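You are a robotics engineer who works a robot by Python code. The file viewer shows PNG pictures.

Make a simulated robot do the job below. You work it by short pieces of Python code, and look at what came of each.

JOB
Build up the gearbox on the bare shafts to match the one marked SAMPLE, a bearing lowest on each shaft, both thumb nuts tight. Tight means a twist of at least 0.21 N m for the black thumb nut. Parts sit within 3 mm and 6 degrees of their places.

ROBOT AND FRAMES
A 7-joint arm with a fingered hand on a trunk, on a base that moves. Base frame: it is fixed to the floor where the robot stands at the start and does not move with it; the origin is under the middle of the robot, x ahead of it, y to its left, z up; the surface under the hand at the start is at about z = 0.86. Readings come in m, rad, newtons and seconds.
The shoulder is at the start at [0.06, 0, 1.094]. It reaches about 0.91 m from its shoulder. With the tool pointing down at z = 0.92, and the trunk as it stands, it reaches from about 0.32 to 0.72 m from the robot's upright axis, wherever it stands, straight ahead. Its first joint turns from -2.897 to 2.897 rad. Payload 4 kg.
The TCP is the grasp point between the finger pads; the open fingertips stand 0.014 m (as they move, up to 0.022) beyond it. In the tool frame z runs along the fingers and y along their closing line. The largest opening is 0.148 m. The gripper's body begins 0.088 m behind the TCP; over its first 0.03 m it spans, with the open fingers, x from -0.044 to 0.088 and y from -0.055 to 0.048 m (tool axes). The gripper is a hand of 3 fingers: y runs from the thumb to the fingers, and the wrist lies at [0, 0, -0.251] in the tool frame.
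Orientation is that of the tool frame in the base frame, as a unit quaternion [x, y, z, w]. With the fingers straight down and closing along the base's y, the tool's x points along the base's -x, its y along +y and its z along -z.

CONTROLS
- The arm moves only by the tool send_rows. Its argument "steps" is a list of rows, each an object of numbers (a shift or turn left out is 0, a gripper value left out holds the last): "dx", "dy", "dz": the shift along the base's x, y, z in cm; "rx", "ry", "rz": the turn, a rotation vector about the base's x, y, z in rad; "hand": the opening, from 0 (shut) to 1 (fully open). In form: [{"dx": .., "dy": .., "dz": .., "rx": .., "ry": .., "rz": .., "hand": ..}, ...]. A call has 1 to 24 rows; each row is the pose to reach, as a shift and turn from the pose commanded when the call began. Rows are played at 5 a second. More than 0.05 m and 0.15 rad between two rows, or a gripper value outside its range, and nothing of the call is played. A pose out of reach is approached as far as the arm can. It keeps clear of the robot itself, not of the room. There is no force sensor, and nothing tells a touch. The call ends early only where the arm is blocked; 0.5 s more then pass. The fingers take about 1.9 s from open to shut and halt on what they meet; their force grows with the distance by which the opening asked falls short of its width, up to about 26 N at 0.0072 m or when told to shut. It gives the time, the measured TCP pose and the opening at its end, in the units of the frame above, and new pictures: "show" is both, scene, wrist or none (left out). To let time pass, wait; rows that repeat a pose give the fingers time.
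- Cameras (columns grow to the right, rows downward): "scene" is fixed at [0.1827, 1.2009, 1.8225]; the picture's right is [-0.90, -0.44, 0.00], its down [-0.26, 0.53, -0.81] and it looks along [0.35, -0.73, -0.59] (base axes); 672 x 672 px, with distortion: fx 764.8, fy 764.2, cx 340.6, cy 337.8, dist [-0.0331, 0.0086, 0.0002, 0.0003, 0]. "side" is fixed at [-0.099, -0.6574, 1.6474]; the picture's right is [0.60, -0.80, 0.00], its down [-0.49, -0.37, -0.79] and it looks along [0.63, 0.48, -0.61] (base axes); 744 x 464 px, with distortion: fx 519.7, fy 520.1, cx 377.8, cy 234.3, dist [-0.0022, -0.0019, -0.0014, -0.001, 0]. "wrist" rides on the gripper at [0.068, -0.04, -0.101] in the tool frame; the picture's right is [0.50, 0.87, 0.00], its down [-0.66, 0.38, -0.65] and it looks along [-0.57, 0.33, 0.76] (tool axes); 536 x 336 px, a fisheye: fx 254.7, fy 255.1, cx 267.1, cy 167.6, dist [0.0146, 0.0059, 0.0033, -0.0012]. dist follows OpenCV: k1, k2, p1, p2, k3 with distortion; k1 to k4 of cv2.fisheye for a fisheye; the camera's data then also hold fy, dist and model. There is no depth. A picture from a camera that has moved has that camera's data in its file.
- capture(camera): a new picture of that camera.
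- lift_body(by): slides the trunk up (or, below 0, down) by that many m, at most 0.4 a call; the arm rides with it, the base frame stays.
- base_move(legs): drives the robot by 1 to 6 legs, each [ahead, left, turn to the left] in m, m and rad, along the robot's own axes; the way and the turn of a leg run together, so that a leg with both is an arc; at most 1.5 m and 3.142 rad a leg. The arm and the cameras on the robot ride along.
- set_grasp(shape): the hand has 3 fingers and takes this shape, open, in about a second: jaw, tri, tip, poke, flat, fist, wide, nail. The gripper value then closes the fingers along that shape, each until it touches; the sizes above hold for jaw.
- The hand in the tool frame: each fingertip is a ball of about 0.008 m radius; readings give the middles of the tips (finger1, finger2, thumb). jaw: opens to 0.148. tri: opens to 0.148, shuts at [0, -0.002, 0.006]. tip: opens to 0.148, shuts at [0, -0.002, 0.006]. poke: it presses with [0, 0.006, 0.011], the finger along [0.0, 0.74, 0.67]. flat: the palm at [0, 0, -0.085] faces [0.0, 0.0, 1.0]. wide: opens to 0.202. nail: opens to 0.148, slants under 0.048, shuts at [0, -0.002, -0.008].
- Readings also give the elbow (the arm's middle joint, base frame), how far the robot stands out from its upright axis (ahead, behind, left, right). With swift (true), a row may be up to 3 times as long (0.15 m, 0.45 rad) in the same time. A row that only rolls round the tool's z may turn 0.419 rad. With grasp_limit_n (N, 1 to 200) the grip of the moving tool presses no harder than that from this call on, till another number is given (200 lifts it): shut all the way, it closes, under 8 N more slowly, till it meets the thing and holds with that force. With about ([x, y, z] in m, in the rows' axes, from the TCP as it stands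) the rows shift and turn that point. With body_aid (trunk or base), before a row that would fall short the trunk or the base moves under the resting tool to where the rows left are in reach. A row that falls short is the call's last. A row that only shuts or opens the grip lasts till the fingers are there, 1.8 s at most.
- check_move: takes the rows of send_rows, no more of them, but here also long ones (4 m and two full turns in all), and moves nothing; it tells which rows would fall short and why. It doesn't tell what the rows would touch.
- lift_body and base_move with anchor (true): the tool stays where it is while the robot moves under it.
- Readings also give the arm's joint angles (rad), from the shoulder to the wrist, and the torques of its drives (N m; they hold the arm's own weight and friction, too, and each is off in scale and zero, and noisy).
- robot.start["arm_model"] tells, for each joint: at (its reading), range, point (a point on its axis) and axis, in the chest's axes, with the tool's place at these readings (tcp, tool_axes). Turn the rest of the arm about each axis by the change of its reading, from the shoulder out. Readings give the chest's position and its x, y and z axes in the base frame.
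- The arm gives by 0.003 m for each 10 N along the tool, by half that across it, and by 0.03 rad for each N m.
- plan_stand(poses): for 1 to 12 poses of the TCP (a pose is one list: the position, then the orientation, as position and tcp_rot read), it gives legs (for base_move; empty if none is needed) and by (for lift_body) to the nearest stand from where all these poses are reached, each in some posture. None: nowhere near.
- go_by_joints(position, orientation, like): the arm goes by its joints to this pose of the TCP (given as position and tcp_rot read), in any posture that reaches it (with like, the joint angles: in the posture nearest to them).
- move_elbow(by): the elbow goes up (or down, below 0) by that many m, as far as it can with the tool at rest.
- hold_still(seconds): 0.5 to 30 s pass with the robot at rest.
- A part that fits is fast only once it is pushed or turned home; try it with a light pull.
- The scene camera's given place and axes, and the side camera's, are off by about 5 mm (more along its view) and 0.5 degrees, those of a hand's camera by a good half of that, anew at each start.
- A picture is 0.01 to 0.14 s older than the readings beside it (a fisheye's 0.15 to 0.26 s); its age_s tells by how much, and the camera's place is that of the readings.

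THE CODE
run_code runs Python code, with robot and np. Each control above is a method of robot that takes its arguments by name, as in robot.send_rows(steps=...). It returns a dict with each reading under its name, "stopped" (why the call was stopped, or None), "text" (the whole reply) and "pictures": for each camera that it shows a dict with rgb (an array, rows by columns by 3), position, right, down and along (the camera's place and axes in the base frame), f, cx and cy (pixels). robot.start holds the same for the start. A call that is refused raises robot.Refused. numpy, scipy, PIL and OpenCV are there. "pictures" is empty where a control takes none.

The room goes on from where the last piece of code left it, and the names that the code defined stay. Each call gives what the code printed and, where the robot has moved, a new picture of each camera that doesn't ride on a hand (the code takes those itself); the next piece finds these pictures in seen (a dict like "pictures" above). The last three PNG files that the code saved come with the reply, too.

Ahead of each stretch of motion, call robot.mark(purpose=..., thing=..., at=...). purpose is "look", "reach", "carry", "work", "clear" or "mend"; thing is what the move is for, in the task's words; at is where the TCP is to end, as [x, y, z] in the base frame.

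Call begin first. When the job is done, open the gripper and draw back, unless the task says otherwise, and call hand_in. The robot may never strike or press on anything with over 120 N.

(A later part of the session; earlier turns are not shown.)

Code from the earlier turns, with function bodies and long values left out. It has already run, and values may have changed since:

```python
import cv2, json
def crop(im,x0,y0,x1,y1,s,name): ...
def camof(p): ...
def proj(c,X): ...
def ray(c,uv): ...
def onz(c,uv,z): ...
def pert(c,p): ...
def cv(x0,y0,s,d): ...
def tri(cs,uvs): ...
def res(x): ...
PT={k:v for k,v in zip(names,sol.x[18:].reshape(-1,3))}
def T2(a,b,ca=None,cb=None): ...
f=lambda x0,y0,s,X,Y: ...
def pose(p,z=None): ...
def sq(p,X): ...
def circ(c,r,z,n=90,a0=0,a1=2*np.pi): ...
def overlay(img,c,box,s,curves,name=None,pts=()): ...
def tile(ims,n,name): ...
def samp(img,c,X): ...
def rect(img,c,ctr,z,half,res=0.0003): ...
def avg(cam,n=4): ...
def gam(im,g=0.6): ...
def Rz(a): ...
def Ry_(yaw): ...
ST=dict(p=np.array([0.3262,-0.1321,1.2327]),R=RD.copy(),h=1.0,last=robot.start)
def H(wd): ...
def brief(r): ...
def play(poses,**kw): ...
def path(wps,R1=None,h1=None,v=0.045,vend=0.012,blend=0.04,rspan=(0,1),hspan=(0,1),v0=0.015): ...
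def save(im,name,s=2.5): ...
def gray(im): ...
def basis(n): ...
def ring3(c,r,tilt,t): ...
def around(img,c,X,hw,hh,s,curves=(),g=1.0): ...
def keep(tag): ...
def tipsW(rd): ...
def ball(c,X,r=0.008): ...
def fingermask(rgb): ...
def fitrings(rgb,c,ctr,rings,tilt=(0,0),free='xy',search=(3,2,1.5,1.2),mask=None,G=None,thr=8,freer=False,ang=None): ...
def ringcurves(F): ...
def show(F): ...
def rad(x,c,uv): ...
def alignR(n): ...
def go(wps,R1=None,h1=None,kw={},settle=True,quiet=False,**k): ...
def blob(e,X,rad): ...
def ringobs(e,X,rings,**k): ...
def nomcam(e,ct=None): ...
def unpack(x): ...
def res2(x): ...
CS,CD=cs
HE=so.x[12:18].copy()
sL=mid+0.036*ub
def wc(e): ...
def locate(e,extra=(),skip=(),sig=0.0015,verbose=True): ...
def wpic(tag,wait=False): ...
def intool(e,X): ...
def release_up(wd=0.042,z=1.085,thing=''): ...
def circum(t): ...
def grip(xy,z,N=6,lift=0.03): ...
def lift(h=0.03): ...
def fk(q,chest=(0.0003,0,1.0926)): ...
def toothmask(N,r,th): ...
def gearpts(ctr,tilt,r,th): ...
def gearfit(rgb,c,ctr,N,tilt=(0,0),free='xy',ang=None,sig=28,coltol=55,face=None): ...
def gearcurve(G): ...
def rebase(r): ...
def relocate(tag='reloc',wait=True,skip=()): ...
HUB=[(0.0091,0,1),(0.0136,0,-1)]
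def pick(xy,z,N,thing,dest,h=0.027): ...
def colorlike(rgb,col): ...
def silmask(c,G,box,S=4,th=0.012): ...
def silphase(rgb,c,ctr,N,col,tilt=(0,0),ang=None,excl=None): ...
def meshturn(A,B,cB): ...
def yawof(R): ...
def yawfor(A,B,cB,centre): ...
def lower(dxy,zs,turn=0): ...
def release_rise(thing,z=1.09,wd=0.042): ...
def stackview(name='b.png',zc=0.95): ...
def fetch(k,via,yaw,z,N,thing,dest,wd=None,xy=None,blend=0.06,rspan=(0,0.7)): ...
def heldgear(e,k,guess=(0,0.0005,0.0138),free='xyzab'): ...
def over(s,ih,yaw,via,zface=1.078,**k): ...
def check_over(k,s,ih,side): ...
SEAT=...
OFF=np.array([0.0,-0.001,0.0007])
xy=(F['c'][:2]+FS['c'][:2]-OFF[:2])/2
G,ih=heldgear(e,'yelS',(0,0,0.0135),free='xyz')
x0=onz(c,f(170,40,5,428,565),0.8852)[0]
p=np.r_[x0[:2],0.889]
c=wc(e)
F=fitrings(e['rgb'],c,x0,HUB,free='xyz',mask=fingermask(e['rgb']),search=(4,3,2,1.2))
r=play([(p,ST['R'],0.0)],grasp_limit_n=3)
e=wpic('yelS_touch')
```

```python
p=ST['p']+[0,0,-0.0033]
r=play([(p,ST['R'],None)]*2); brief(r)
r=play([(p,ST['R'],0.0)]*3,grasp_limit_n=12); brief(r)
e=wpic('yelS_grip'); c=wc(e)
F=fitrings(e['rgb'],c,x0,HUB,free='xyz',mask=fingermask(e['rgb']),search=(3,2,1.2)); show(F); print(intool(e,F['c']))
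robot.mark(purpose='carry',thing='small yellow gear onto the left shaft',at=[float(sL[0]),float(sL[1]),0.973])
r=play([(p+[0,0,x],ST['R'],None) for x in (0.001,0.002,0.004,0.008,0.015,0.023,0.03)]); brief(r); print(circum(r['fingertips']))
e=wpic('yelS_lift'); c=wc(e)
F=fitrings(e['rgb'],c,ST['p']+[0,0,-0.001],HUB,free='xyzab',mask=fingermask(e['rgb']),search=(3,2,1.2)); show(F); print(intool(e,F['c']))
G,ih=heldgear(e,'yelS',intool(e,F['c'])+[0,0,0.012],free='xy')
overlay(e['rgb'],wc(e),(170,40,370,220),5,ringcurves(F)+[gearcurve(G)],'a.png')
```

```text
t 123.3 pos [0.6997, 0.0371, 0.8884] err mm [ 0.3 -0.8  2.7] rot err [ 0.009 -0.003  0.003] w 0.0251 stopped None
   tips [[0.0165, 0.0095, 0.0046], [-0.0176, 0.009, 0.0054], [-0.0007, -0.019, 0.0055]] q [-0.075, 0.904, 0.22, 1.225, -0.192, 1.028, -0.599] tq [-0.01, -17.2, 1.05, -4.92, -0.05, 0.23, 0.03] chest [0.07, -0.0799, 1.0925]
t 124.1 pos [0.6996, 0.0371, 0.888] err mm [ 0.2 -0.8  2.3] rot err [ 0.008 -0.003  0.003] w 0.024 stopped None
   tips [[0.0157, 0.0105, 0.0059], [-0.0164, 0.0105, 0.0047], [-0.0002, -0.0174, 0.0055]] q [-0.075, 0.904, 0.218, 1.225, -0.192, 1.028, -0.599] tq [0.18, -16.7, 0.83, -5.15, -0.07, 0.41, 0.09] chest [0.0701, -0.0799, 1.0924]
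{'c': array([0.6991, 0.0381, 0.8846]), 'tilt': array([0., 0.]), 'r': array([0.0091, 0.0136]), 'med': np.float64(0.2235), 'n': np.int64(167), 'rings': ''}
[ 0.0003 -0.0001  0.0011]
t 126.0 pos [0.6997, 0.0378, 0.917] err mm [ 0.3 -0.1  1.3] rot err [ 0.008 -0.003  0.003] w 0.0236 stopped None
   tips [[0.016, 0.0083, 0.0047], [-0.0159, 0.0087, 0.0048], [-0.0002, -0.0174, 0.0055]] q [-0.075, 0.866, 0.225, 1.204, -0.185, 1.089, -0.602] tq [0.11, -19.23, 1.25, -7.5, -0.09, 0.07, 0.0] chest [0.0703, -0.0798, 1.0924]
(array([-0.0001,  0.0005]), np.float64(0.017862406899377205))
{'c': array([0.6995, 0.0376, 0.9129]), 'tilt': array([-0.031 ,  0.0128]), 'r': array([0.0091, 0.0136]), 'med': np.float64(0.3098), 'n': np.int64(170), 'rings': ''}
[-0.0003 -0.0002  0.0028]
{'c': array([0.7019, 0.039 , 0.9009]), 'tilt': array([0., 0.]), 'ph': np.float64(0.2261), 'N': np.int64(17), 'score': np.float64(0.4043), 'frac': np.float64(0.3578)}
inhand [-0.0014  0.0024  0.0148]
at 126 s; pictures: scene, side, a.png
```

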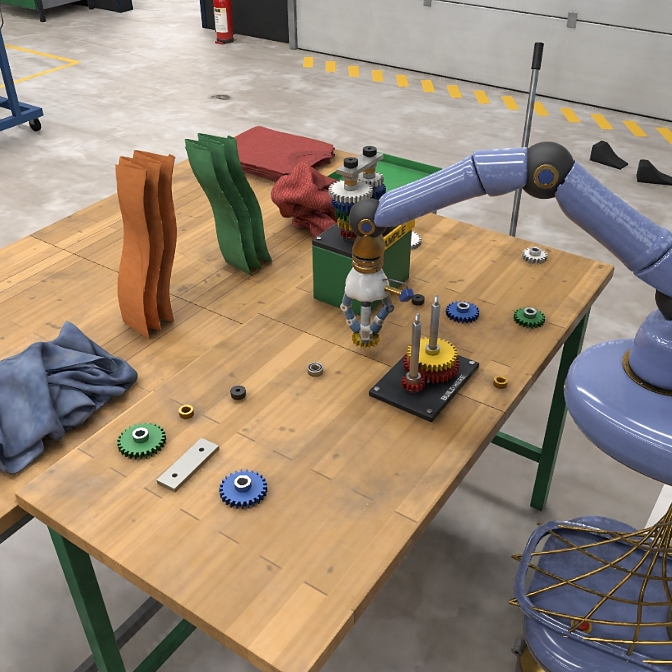

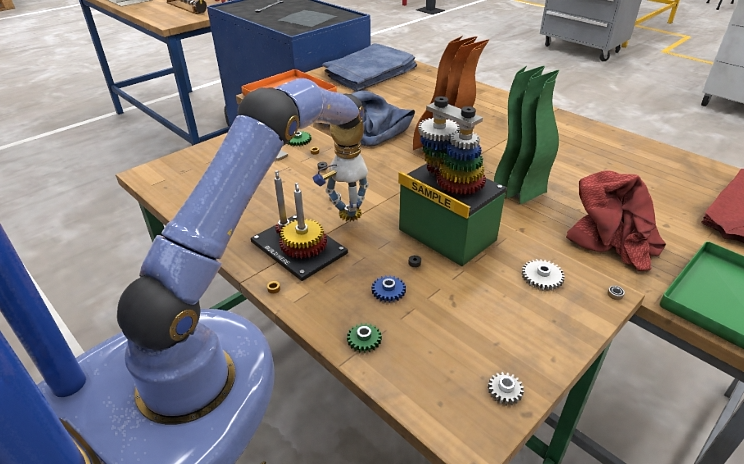

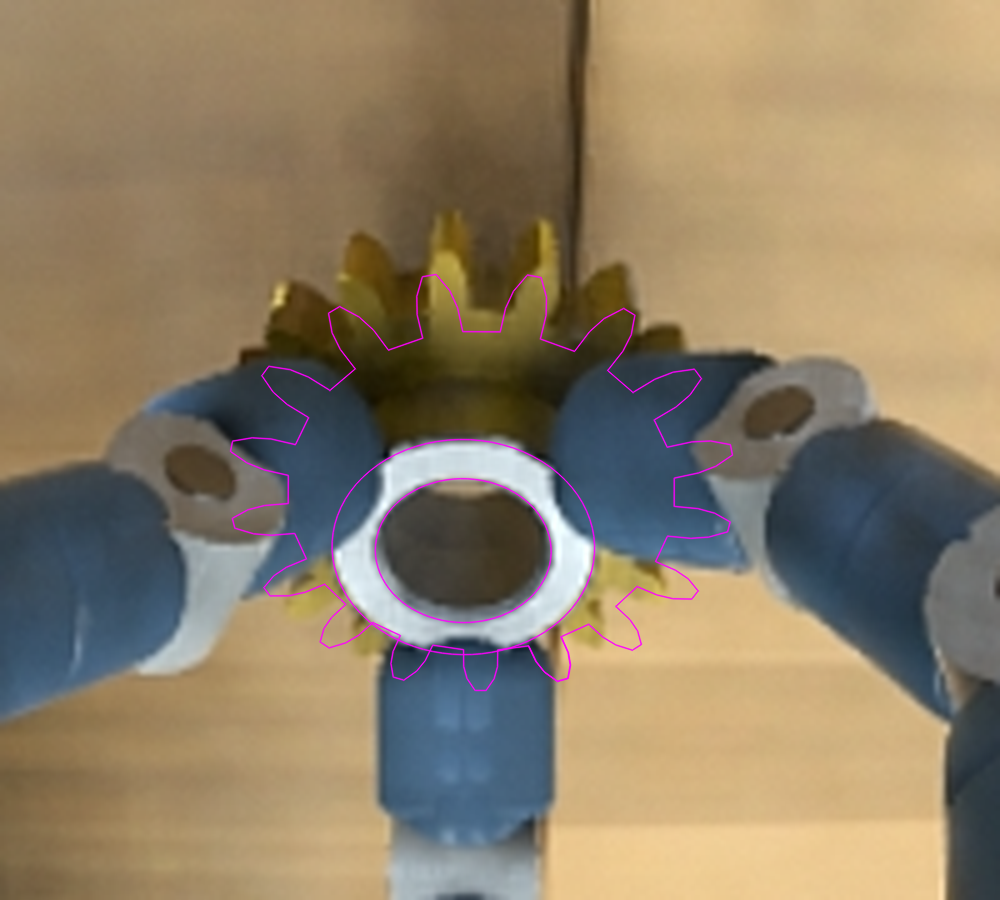

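```python
B=silphase(e['rgb'],c,F['c']-[0,0,0.012],17,'yel'); show(B)
B2=gearfit(e['rgb'],c,F['c']-[0,0,0.012],17,free='',ang=(140,205)); show(B2)
ih=intool(e,F['c'])+[0,0,0.012]; yaw=yawfor(SEAT,B,sL,-45); print(yaw)
overlay(e['rgb'],wc(e),(170,40,370,220),4,[gearcurve(B),(gearcurve(B)-[0,0,0.012],(0,255,255))],'b.png')
over(sL,ih,yaw,[[0.69,0.045,1.105]],v=0.028,v0=0.006,vend=0.008)
e=wpic('yelS_over',True); c=locate(e,skip=('stL',))
F=fitrings(e['rgb'],c,ST['p']+ST['R']@(ih-[0,0,0.012])+OFF,HUB,free='xyz',mask=fingermask(e['rgb']),search=(2,1.2)); show(F); print(intool(e,F['c']),(F['c'][:2]-sL)*1000,circum(ST['last']['fingertips']))
A=gearfit(e['rgb'],c,SEAT['c'],31,free='xy'); show(A)
ex=cv2.dilate((silmask(c,A,(0,0,536,336),S=1)>0).astype(np.uint8),np.ones((3,3),np.uint8))>0
B=silphase(e['rgb'],c,F['c']-[0,0,0.012],17,'yel',excl=ex); show(B); print('turn',meshturn(A,B,sL))
overlay(e['rgb'],c,(110,0,370,200),5,[gearcurve(A),(gearcurve(B)-[0,0,0.012],(0,255,255)),gearcurve(B)]+ringcurves(F),'a.png')
```

```text
{'c': array([0.6995, 0.0376, 0.9009]), 'tilt': array([0, 0]), 'N': np.int64(17), 'ph': np.float64(0.1241), 'score': np.float64(0.3724), 'n': np.int64(1763)}
{'c': array([0.6995, 0.0376, 0.9009]), 'tilt': array([0., 0.]), 'ph': np.float64(0.0235), 'N': np.int64(17), 'score': np.float64(0.2902), 'frac': np.float64(0.1078)}
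-35.99831680153046
t 129.6 pos [0.5592, 0.1292, 1.0929] err mm [0.6 1.1 0.8] rot err [ 0.006 -0.008  0.002] w 0.0001 stopped None
   tips [[0.0063, 0.003, 0.0055], [-0.005, 0.0032, 0.006], [-0.0002, -0.0066, 0.0053]] q [-0.223, 0.375, 0.307, 1.48, -0.115, 1.297, -0.401] tq [0.06, -13.22, 0.6, -6.91, 0.02, -0.01, -0.01] chest [0.0702, -0.0799, 1.0924]
loc dpos mm [-0.6 -1.1 -0.4] drot [ 0.0045 -0.0062 -0.0004] {'sFR': 8.0, 'sNR': 0.1, 'sFL': 0.1, 'shL': 0.1, 'shR': 0.2, 'stR': 0.2, 'blueB': 0.2, 'blueS': 0.1, 'greenB': 0.2, 'greenS': 0.1}
{'c': array([ 46.0571, -13.8853, -59.6382]), 'tilt': array([0., 0.]), 'r': array([0.0091, 0.0136]), 'med': np.float64(0.1841), 'n': np.int64(150), 'rings': ''}
[-44.8938  14.9847  60.9479] [ 45498.3859 -14012.0356] (array([ 0.0006, -0.0001]), np.float64(0.006512210609695555))
{'c': array([0.5489, 0.0543, 0.921 ]), 'tilt': array([0., 0.]), 'ph': np.float64(0.1065), 'N': np.int64(31), 'score': np.float64(0.9353), 'frac': np.float64(0.8992)}
code45:23: RuntimeWarning: invalid value encountered in scalar divide
  G['ph']=(np.angle(z)/N)%(2*np.pi/N); G['score']=sc.max()/((Ms-Ms.mean(0))**2)[:,w].sum(1).mean(); G['n']=int(w.sum()); return G
{'c': array([ 46.0571, -13.8853, -59.6502]), 'tilt': array([0, 0]), 'N': np.int64(17), 'ph': np.float64(0.0), 'score': np.float64(nan), 'n': np.int64(0)}
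turn 0.16592735131169442
at 130 s; pictures: scene, side, b.png, a.png
```

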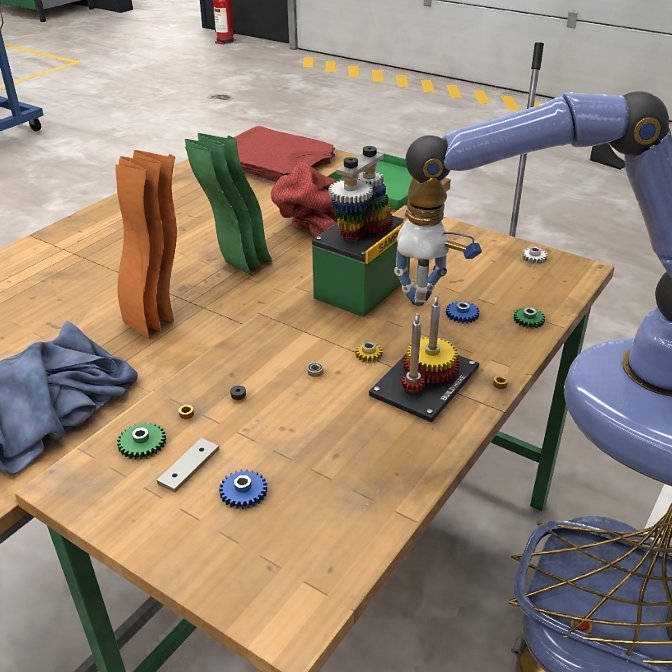

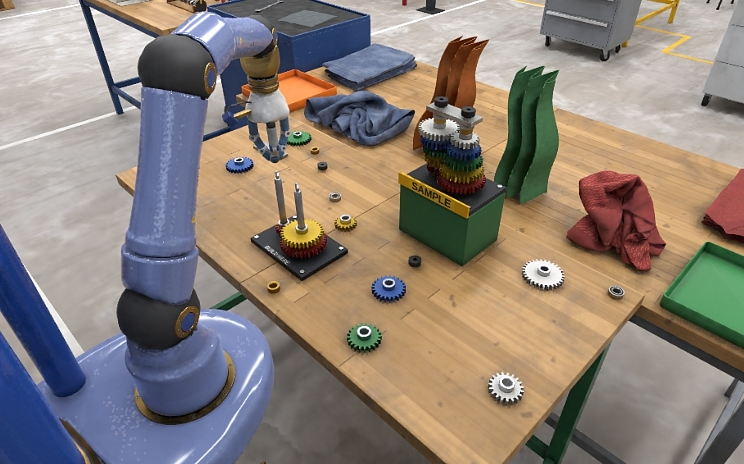

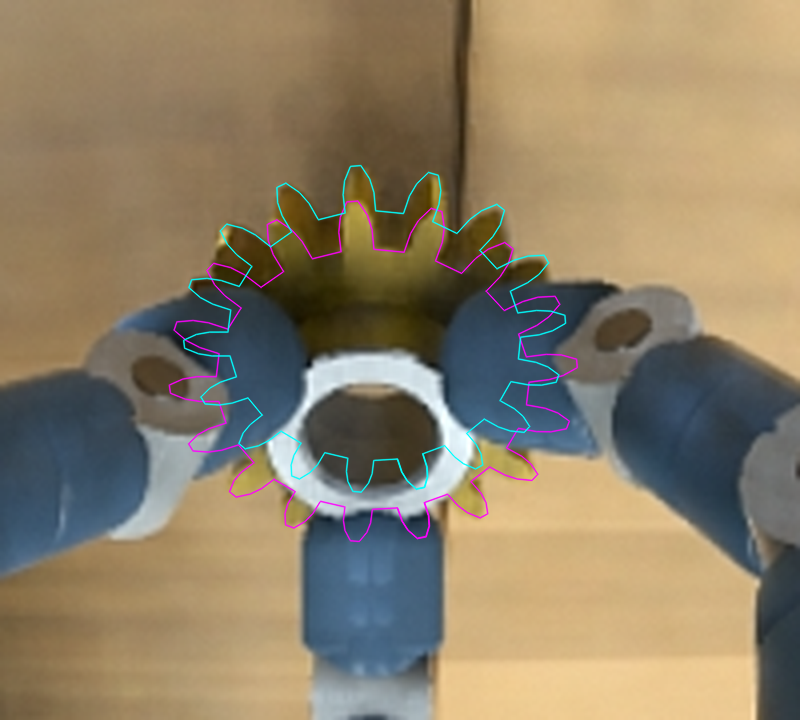

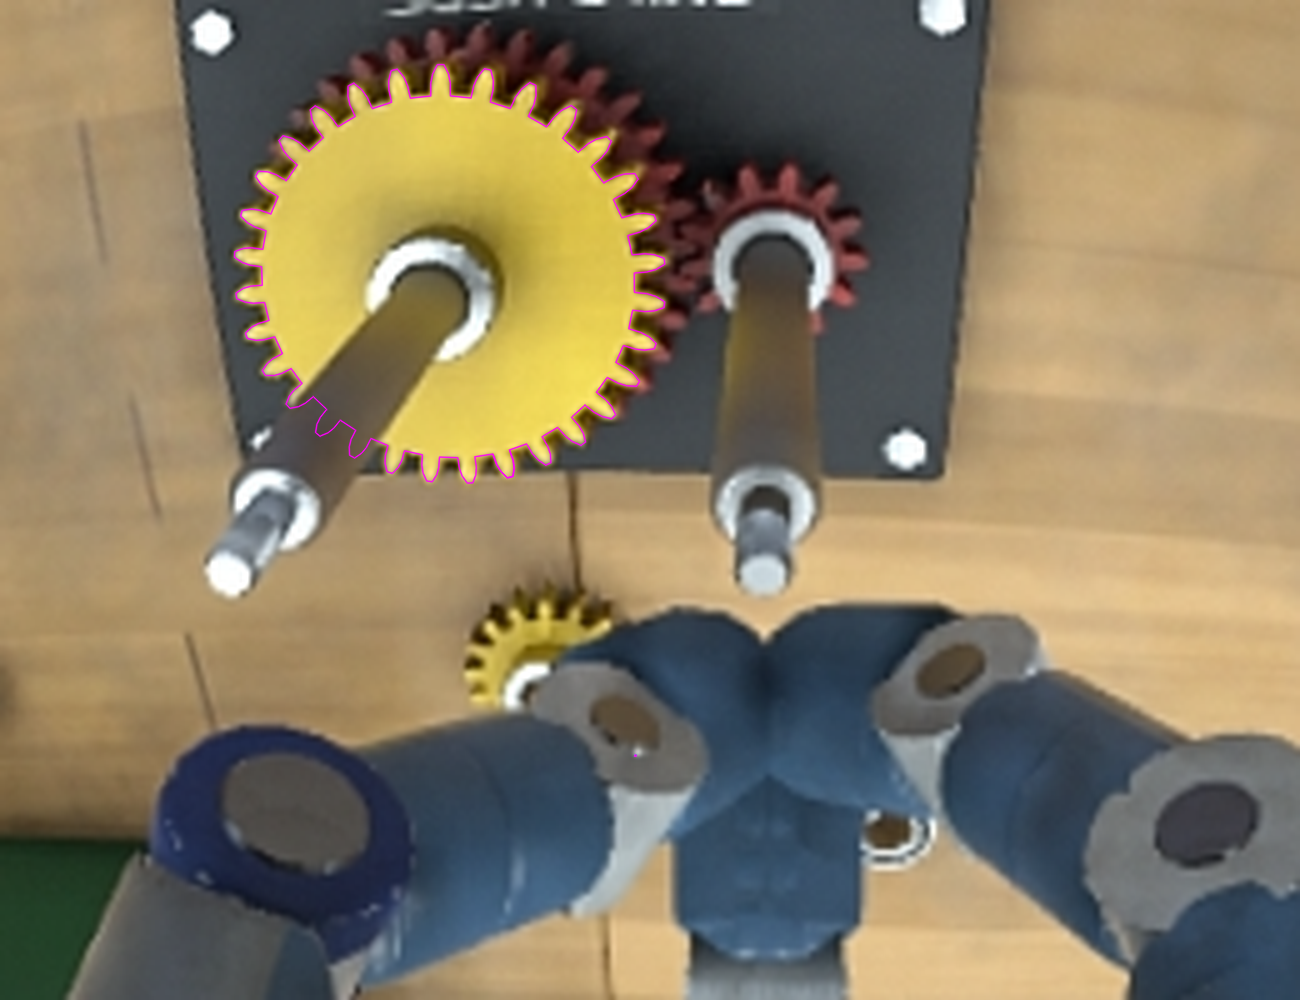

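```python
keep('yelS_lost')
x0=onz(CS,(369.5,345.5),0.8852)[0]
FS=fitrings(seen['scene']['rgb'],CS,x0,HUB,free='xy',search=(2,1.2)); show(FS)
FD=fitrings(seen['side']['rgb'],CD,FS['c'],HUB,free='xy',search=(2,1.2)); show(FD)
g=(FS['c']+FD['c'])/2; PT['yelS']=g
robot.mark(purpose='mend',thing='small yellow gear that slipped from the grip',at=[float(g[0]),float(g[1]),0.885])
go([[0.65,0.06,1.092],[g[0],g[1]+0.001,1.03],[g[0],g[1]+0.001,0.907]],Ry_(-38),H(0.031),blend=0.05,settle=False)
e=wpic('yelS_hover',True); c=wc(e)
F=fitrings(e['rgb'],c,g,HUB,free='xyz',mask=fingermask(e['rgb']),search=(3,2,1.2)); show(F); print(intool(e,F['c']))
overlay(e['rgb'],wc(e),(170,40,370,220),5,ringcurves(F),'a.png')
```

```text
{'c': array([0.688 , 0.045 , 0.8852]), 'tilt': array([0., 0.]), 'r': array([0.0091, 0.0136]), 'med': np.float64(0.2526), 'n': np.int64(234), 'rings': ''}
{'c': array([0.6876, 0.0439, 0.8852]), 'tilt': array([0., 0.]), 'r': array([0.0091, 0.0136]), 'med': np.float64(0.1921), 'n': np.int64(240), 'rings': ''}
t 132.6 pos [0.6881, 0.0457, 0.9074] err mm [0.3 0.3 0.4] rot err [ 0.004  0.001 -0.001] w 0.0305 stopped None
   tips [[0.02, 0.0111, 0.0065], [-0.021, 0.012, 0.0059], [0.0005, -0.0231, 0.0056]] q [-0.096, 0.848, 0.209, 1.265, -0.178, 1.045, -0.581] tq [0.03, -18.87, 1.2, -6.32, -0.05, -0.05, 0.05] chest [0.0701, -0.0799, 1.0924]
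{'c': array([0.6892, 0.0448, 0.8842]), 'tilt': array([0., 0.]), 'r': array([0.0091, 0.0136]), 'med': np.float64(0.2399), 'n': np.int64(197), 'rings': ''}
[-0.0014  0.0003  0.0228]
at 133 s; pictures: scene, side, a.png
```

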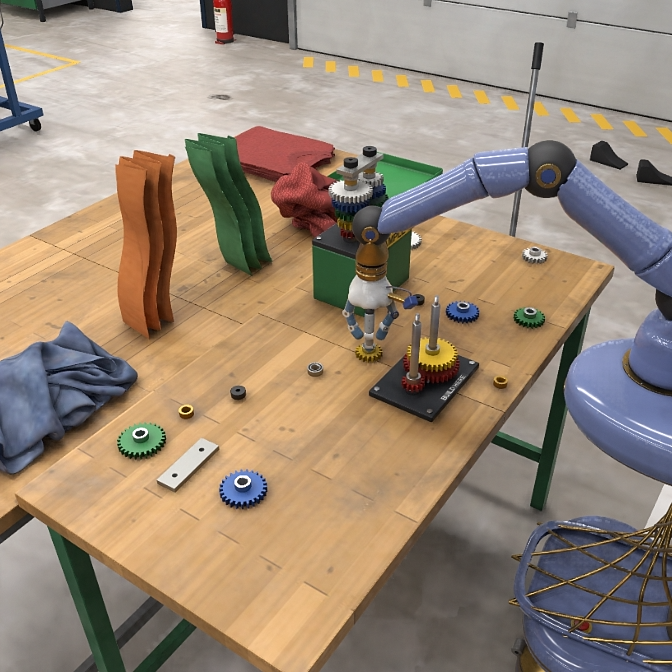

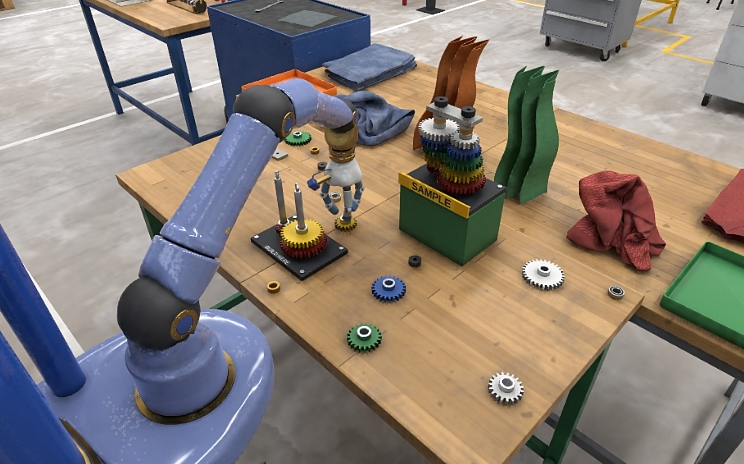

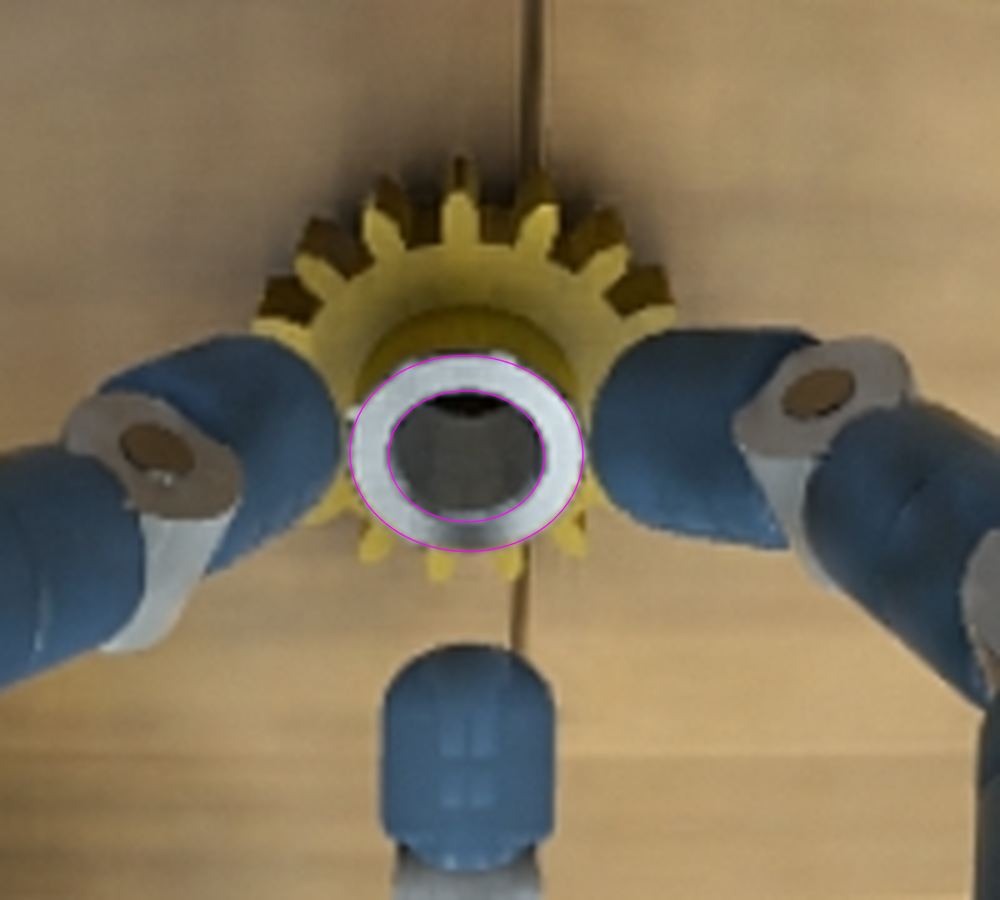

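```python
xy=np.array([0.6886,0.0449]); p=np.r_[xy,0.8815]
r=play([(np.r_[xy,z],ST['R'],None) for z in (0.898,0.891,0.886,0.883,0.8815,0.8815)]); brief(r); print(fk(r['joint angles'],r['chest position']))
def hubpose(e,z=0.001,free='xyz',rings=None):
    c=wc(e); F=fitrings(e['rgb'],c,e['cp']+(c['t']-pert(nomcam(e),HE)['t'])+e['cR']@np.array([0,0,z]),rings or HUB,free=free,mask=fingermask(e['rgb']),search=(3,2,1.2)); ih=intool(e,F['c'])
    print('top in hand mm',(ih*1000).round(1),'tilt',F['tilt'].round(3),'med',round(F['med'],2),'n',F['n']); return F,ih
e1=wpic('yelS_pressed'); F,ih=hubpose(e1)
r=play([(p,ST['R'],0.0)]+[(p,ST['R'],None)]*4,grasp_limit_n=8); brief(r); print(circum(r['fingertips']))
e=wpic('yelS_grip'); F,ih=hubpose(e)
tile([overlay(x['rgb'],wc(x),(170,40,370,220),4,ringcurves(F)) for x in (e1,e)],2,'a.png')
```

```text
t 134.6 pos [0.6882, 0.0453, 0.8867] err mm [-0.4  0.4  5.2] rot err [ 0.004 -0.001 -0.001] w 0.0327 stopped None
   tips [[0.0198, 0.0107, 0.0057], [-0.021, 0.012, 0.0059], [-0.0002, -0.0225, 0.0047]] q [-0.099, 0.881, 0.204, 1.272, -0.183, 1.004, -0.578] tq [-0.01, -13.1, 0.67, -3.25, -0.04, -0.16, 0.06] chest [0.0698, -0.08, 1.0945]
[0.6895 0.0445 0.888 ]
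top in hand mm [-0.3  0.3  1.3] tilt [0. 0.] med 0.19 n 211
t 135.8 pos [0.6893, 0.0454, 0.8864] err mm [0.7 0.5 4.9] rot err [ 0.003  0.001 -0.001] w 0.0274 stopped None
   tips [[0.017, 0.0097, 0.0051], [-0.0161, 0.0099, 0.0049], [-0.0002, -0.0194, 0.005]] q [-0.101, 0.883, 0.202, 1.272, -0.185, 1.004, -0.578] tq [0.15, -13.74, 0.91, -4.08, -0.01, 0.05, 0.0] chest [0.07, -0.0799, 1.0944]
(array([ 0.0004, -0.0001]), np.float64(0.019293407612275684))
top in hand mm [ 0.6 -0.5 -0.7] tilt [0. 0.] med 0.23 n 176
at 136 s; pictures: scene, side, a.png
```

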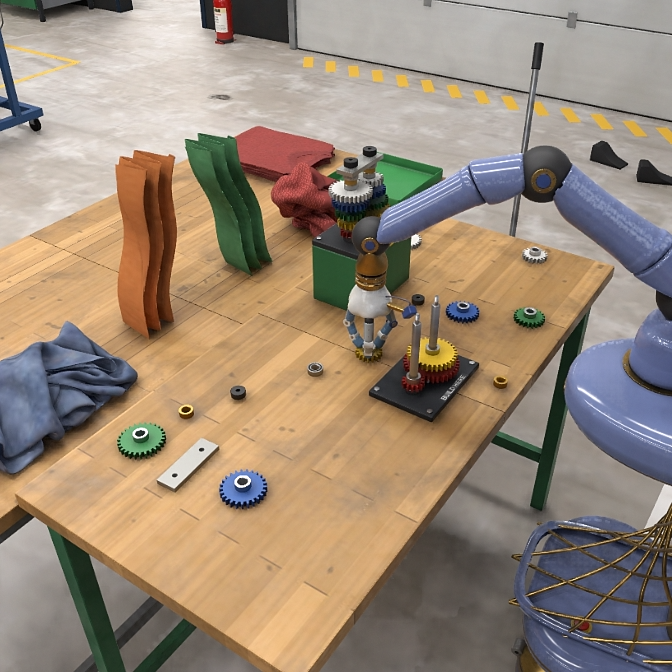

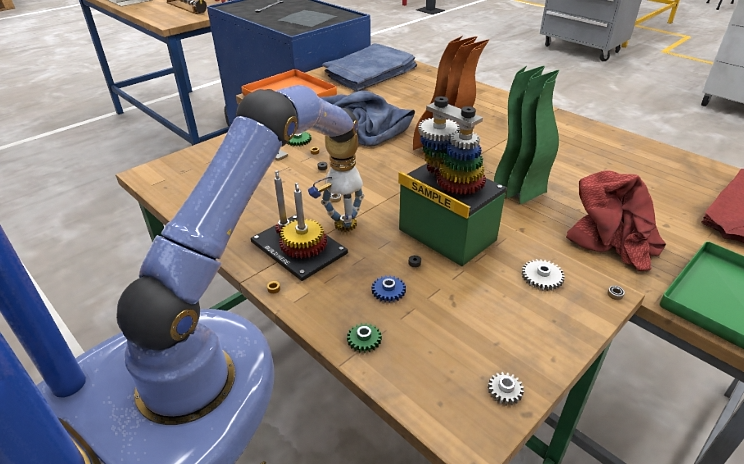

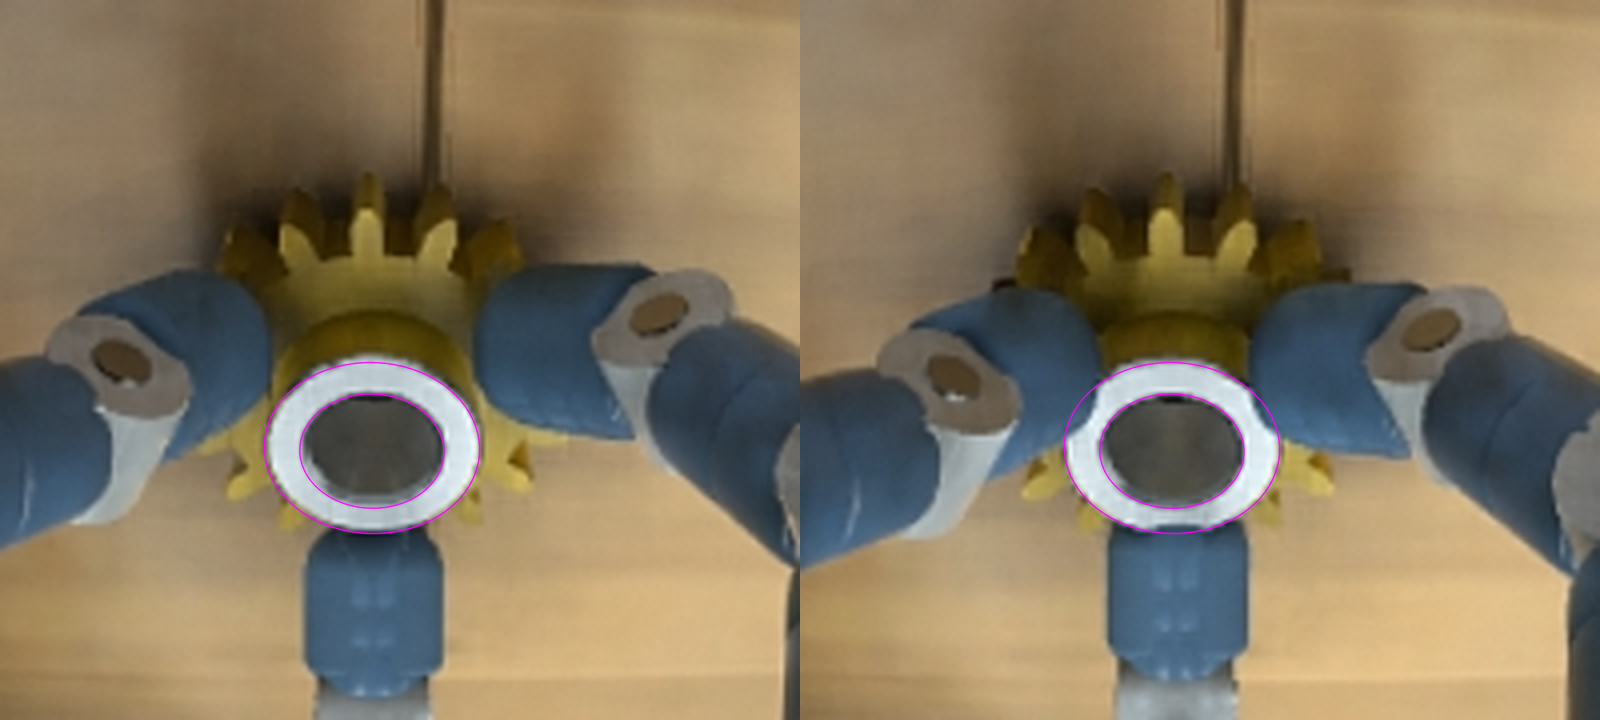

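```python
robot.mark(purpose='carry',thing='small yellow gear onto the left shaft',at=[float(sL[0]),float(sL[1]),0.973])
r=play([(p+[0,0,x],ST['R'],None) for x in (0.003,0.005,0.006,0.008,0.012,0.018,0.024)]); brief(r); print(circum(r['fingertips']))
e1=wpic('yelS_lift'); F,ih=hubpose(e1,free='xyzab')
e=wpic('yelS_lift2',True); brief(ST['last']); F,ih=hubpose(e,free='xyzab')
tile([overlay(x['rgb'],wc(x),(170,40,370,220),4,[]) for x in (e1,e)],2,'a.png')
```

```text
t 137.7 pos [0.688, 0.0445, 0.9064] err mm [-0.6 -0.4  0.9] rot err [0.003 0.003 0.001] w 0.0261 stopped None
   tips [[0.0154, 0.0089, 0.0054], [-0.0158, 0.0086, 0.0053], [0.0006, -0.0197, 0.0045]] q [-0.096, 0.853, 0.209, 1.26, -0.178, 1.045, -0.583] tq [-0.46, -18.79, 1.36, -7.11, -0.04, 0.13, 0.04] chest [0.0702, -0.0787, 1.0924]
(array([-0.0001, -0.0012]), np.float64(0.018507221563048272))
top in hand mm [-0.5 -1.   1.4] tilt [-0.034 -0.008] med 0.27 n 172
t 138.2 pos [0.6882, 0.0447, 0.9065] err mm [-0.4 -0.2  1. ] rot err [0.003 0.003 0.001] w 0.026 stopped None
   tips [[0.0154, 0.0089, 0.0054], [-0.0158, 0.0086, 0.0053], [0.0006, -0.0197, 0.0045]] q [-0.096, 0.853, 0.209, 1.258, -0.178, 1.047, -0.583] tq [-0.2, -19.23, 1.11, -7.12, -0.06, -0.05, 0.04] chest [0.0702, -0.0787, 1.0924]
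top in hand mm [ 0.3 -1.5  0.2] tilt [-0.015 -0.016] med 0.27 n 178
at 138 s; pictures: scene, side, a.png
```

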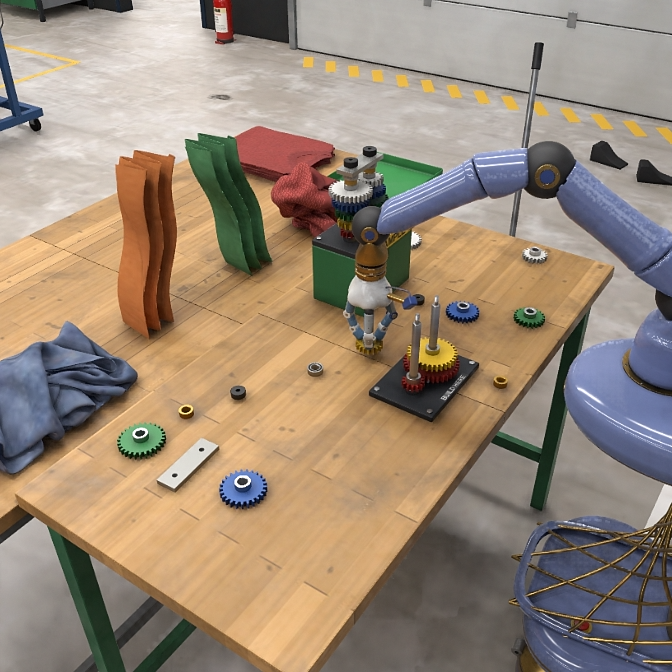

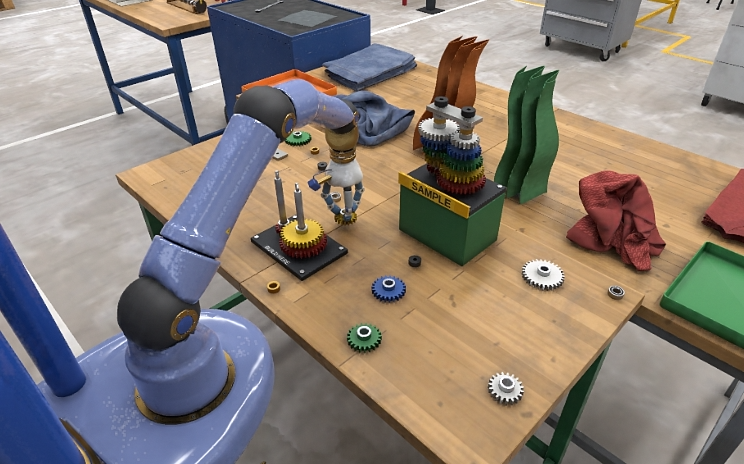

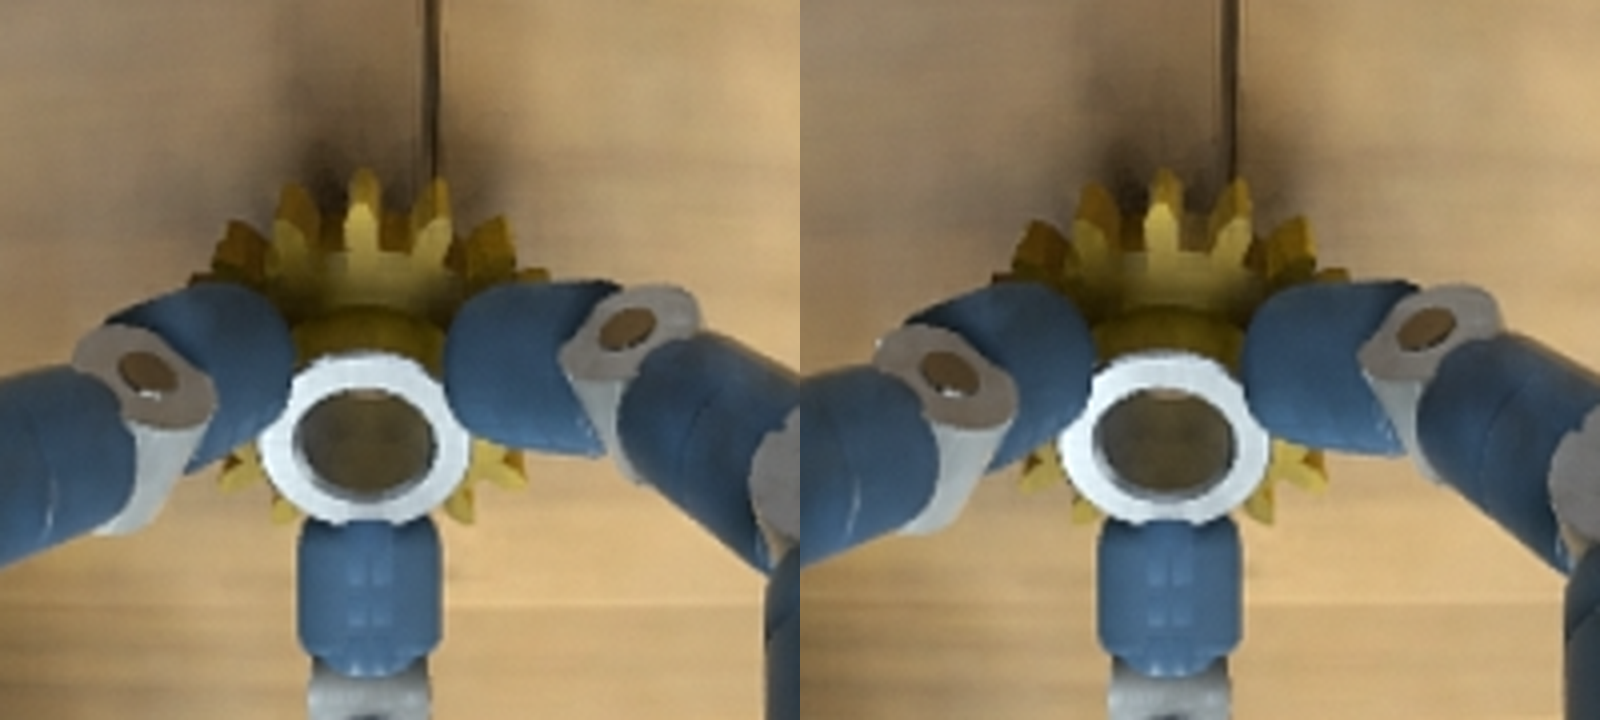

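```python
def shift(a,b_,box):
    x0,y0,x1,y1=box; A=gray(a)[y0:y1,x0:x1].astype(np.float32); B_=gray(b_)[y0:y1,x0:x1].astype(np.float32)
    W=np.eye(2,3,dtype=np.float32); cc,W=cv2.findTransformECC(A,B_,W,cv2.MOTION_TRANSLATION,(3,100,1e-6),None,3); return W[:,2].round(3)
print('hub',shift(e1['rgb'],e['rgb'],(245,130,280,168)),'finger1',shift(e1['rgb'],e['rgb'],(300,112,345,150)),'thumb',shift(e1['rgb'],e['rgb'],(190,118,230,160)))
c=wc(e); ih=np.array([-0.0001,-0.0012,0.0009]); top=ST['p']+ST['R']@ih
B=silphase(e['rgb'],c,top-[0,0,0.012],17,'yel'); show(B); print(yawfor(SEAT,B,sL,-45))
overlay(e['rgb'],wc(e),(170,40,370,220),4,[gearcurve(B),(gearcurve(B)-[0,0,0.012],(0,255,255))],'b.png')
```

```text
hub [-0.046 -0.087] finger1 [-0.329  0.012] thumb [ 0.417 -0.054]
{'c': array([0.6879, 0.0439, 0.8926]), 'tilt': array([0, 0]), 'N': np.int64(17), 'ph': np.float64(0.0544), 'score': np.float64(0.3804), 'n': np.int64(1804)}
-53.17936373244258
at 138 s; pictures: b.png
```

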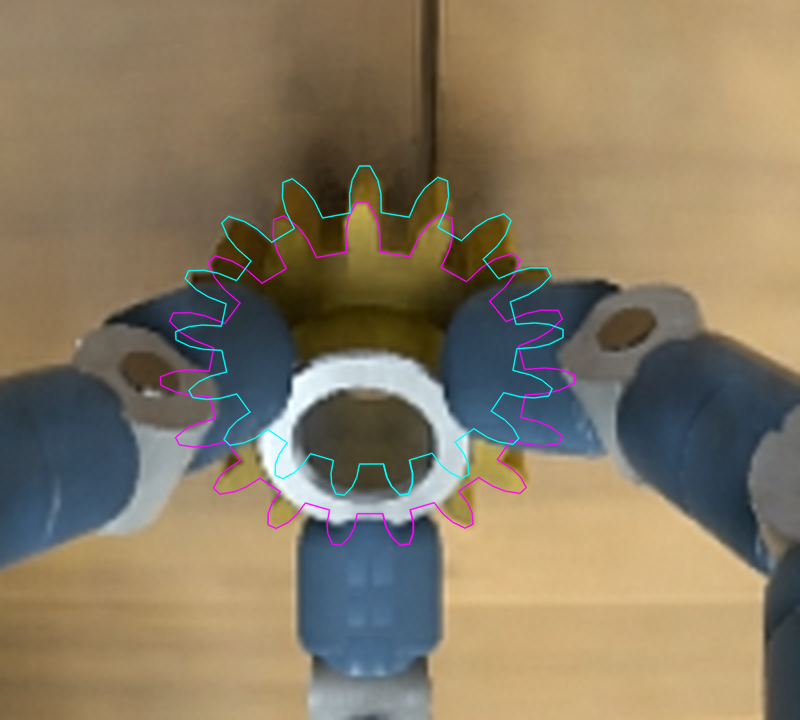

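```python
ea=e
for i in range(2):
    eb=wpic('yelS_wait',True); print(ST['last']['gripper_width'],ST['last']['fingertips'],'hub',shift(ea['rgb'],eb['rgb'],(245,130,280,168)),'finger1',shift(ea['rgb'],eb['rgb'],(300,112,345,150)),'thumb',shift(ea['rgb'],eb['rgb'],(190,118,230,160))); ea=eb
```

```text
0.026 [[0.0154, 0.0089, 0.0054], [-0.0158, 0.0086, 0.0053], [0.0006, -0.0197, 0.0045]] hub [ 0.013 -0.002] finger1 [0.021 0.014] thumb [ 0.002 -0.001]
0.026 [[0.0166, 0.0092, 0.0053], [-0.0158, 0.0086, 0.0053], [0.0006, -0.0197, 0.0045]] hub [-0.239 -0.196] finger1 [-0.103 -0.56 ] thumb [-0.064 -0.118]
at 139 s; pictures: scene, side
```

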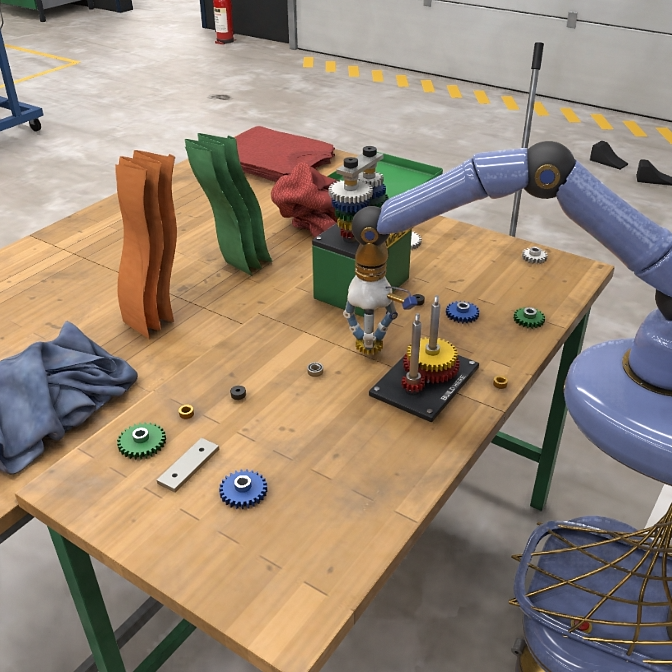

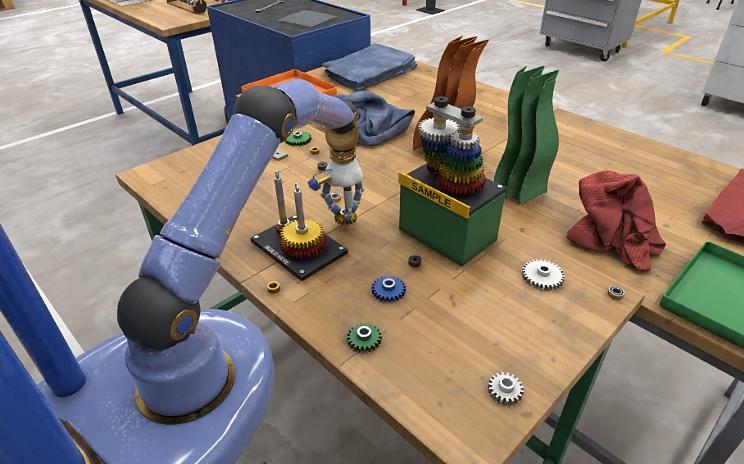

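```python
ihf=ih+[0,0,0.012]
over(sL,ihf,-53.2,[[0.68,0.05,1.103]],v=0.04,v0=0.01,vend=0.011,zface=1.076)
e=wpic('yelS_over',True); print(ST['last']['gripper_width'],ST['last']['fingertips']); c=locate(e,skip=('stL',))
if ST['last']['gripper_width']>0.015:
    F,ih2=hubpose(e,free='xyz'); print((F['c'][:2]-sL)*1000,circum(ST['last']['fingertips']))
    A=gearfit(e['rgb'],c,SEAT['c'],31,free='xy'); show(A)
    ex=cv2.dilate((silmask(c,A,(0,0,536,336),S=1)>0).astype(np.uint8),np.ones((3,3),np.uint8))>0
    B=silphase(e['rgb'],c,F['c']-[0,0,0.012],17,'yel',excl=ex); show(B); print('turn',meshturn(A,B,sL))
    overlay(e['rgb'],c,(110,0,370,200),5,[gearcurve(A),(gearcurve(B)-[0,0,0.012],(0,255,255)),gearcurve(B)]+ringcurves(F),'a.png')
```

```text
t 142.0 pos [0.5599, 0.1287, 1.0884] err mm [0.3 0.1 0.2] rot err [ 0.001 -0.003  0.002] w 0.0001 stopped None
   tips [[0.0064, 0.004, 0.0059], [-0.0055, 0.0041, 0.0071], [0.0001, -0.0053, 0.0064]] q [-0.281, 0.379, 0.23, 1.48, -0.089, 1.292, -0.126] tq [-0.45, -12.79, 0.88, -7.25, 0.01, -0.01, 0.07] chest [0.0698, -0.0788, 1.0924]
0.0001 [[0.0064, 0.004, 0.0059], [-0.0055, 0.0041, 0.0071], [0.0001, -0.0053, 0.0064]]
loc dpos mm [-0.4 -1.7 -0.7] drot [-0.0003 -0.0029  0.0033] {'sNR': 0.1, 'sFL': 0.1, 'shL': 0.0, 'shR': 0.2, 'stR': 0.1, 'blueB': 0.2, 'blueS': 0.1, 'greenB': 0.1, 'greenS': 0.1}
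at 142 s; pictures: scene, side
```

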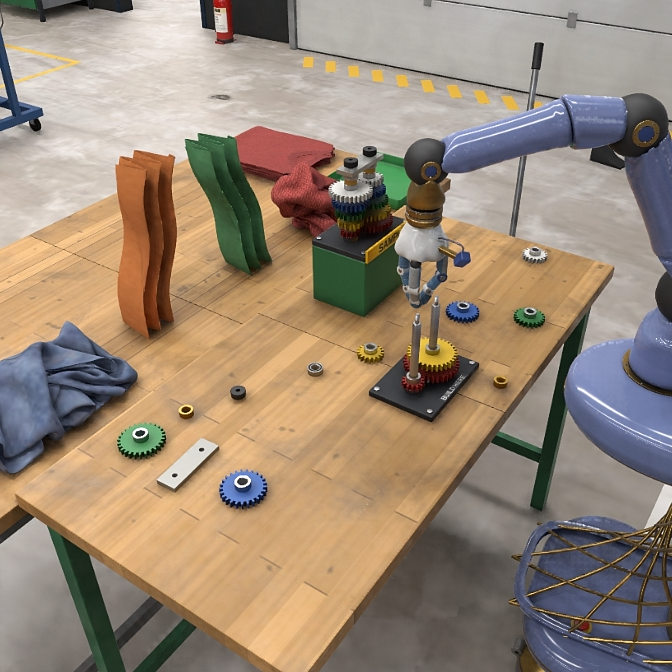

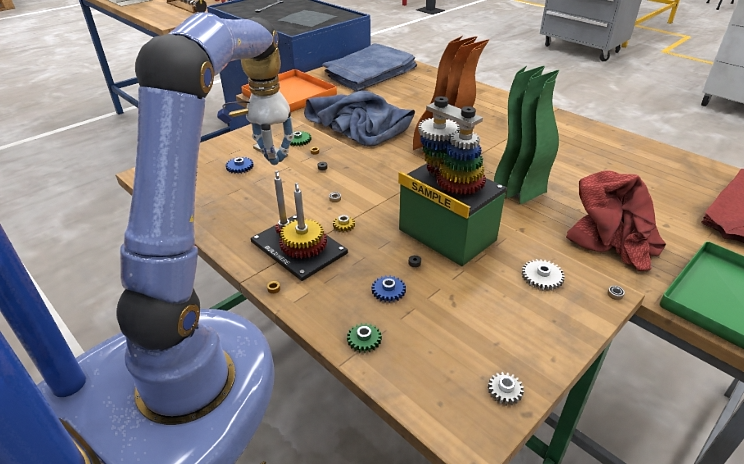

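```python
keep('yelS_lost2')
x0=onz(CS,(371,346),0.8852)[0]
FS=fitrings(seen['scene']['rgb'],CS,x0,HUB,free='xy',search=(2,1.2)); show(FS)
FD=fitrings(seen['side']['rgb'],CD,FS['c'],HUB,free='xy',search=(2,1.2)); show(FD)
g=(FS['c']+FD['c'])/2; PT['yelS']=g
robot.mark(purpose='mend',thing='small yellow gear that slipped from the grip',at=[float(g[0]),float(g[1]),0.875])
xy=g[:2]+[0.0006,0.0005]
go([[0.65,0.06,1.09],[*xy,1.03],[*xy,0.8732]],Ry_(-45),H(0.068),blend=0.05,vend=0.007)
e1=wpic('yelS_down'); F,ih=hubpose(e1,z=-0.011)
r=play([(ST['p'],ST['R'],0.0)],grasp_limit_n=200); brief(r)
es=[]
for i in range(3):
    es.append(wpic('yelS_rim',True)); print(ST['last']['gripper_width'],ST['last']['fingertips'],circum(ST['last']['fingertips']))
F,ih=hubpose(es[-1],z=-0.011,free='xyzab')
tile([overlay(x['rgb'],wc(x),(150,60,390,240),3.5,[]) for x in [e1]+es],2,'a.png')
```

```text
{'c': array([0.6832, 0.0468, 0.8852]), 'tilt': array([0., 0.]), 'r': array([0.0091, 0.0136]), 'med': np.float64(0.1923), 'n': np.int64(239), 'rings': ''}
{'c': array([0.6836, 0.0461, 0.8852]), 'tilt': array([0., 0.]), 'r': array([0.0091, 0.0136]), 'med': np.float64(0.2099), 'n': np.int64(240), 'rings': ''}
t 145.1 pos [0.6841, 0.0461, 0.874] err mm [ 0.1 -0.9  0.8] rot err [ 0.004 -0.002  0.001] w 0.0684 stopped None
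   tips [[0.0358, 0.0208, 0.0062], [-0.0359, 0.0217, 0.0062], [0.0001, -0.0421, 0.005]] q [-0.119, 0.885, 0.173, 1.299, -0.161, 0.969, -0.468] tq [0.18, -16.46, 0.91, -4.84, -0.01, 0.12, -0.02] chest [0.0699, -0.0787, 1.0925]
top in hand mm [ 1.2  0.4 -8.8] tilt [0. 0.] med 0.25 n 225
t 146.2 pos [0.6839, 0.0464, 0.8742] err mm [-0.1 -0.6  1. ] rot err [ 0.006 -0.002  0.001] w 0.053 stopped None
   tips [[0.0304, 0.0184, 0.006], [-0.0306, 0.0174, 0.0059], [0.0005, -0.0341, 0.0059]] q [-0.117, 0.885, 0.175, 1.302, -0.159, 0.965, -0.469] tq [0.19, -16.63, 0.62, -4.72, -0.18, -0.01, 0.05] chest [0.0698, -0.0787, 1.0925]
0.0501 [[0.0268, 0.0163, 0.0045], [-0.0257, 0.016, 0.0047], [-0.0002, -0.0299, 0.0059]] (array([0.0006, 0.0006]), np.float64(0.030510901005697266))
0.0501 [[0.0268, 0.0163, 0.0045], [-0.0257, 0.016, 0.0047], [-0.0002, -0.0299, 0.0059]] (array([0.0006, 0.0006]), np.float64(0.030510901005697266))
0.0501 [[0.0268, 0.0163, 0.0045], [-0.0257, 0.016, 0.0047], [-0.0002, -0.0299, 0.0059]] (array([0.0006, 0.0006]), np.float64(0.030510901005697266))
top in hand mm [  1.7   0.1 -11.2] tilt [-0.008  0.013] med 0.24 n 209
at 148 s; pictures: scene, side, a.png
```

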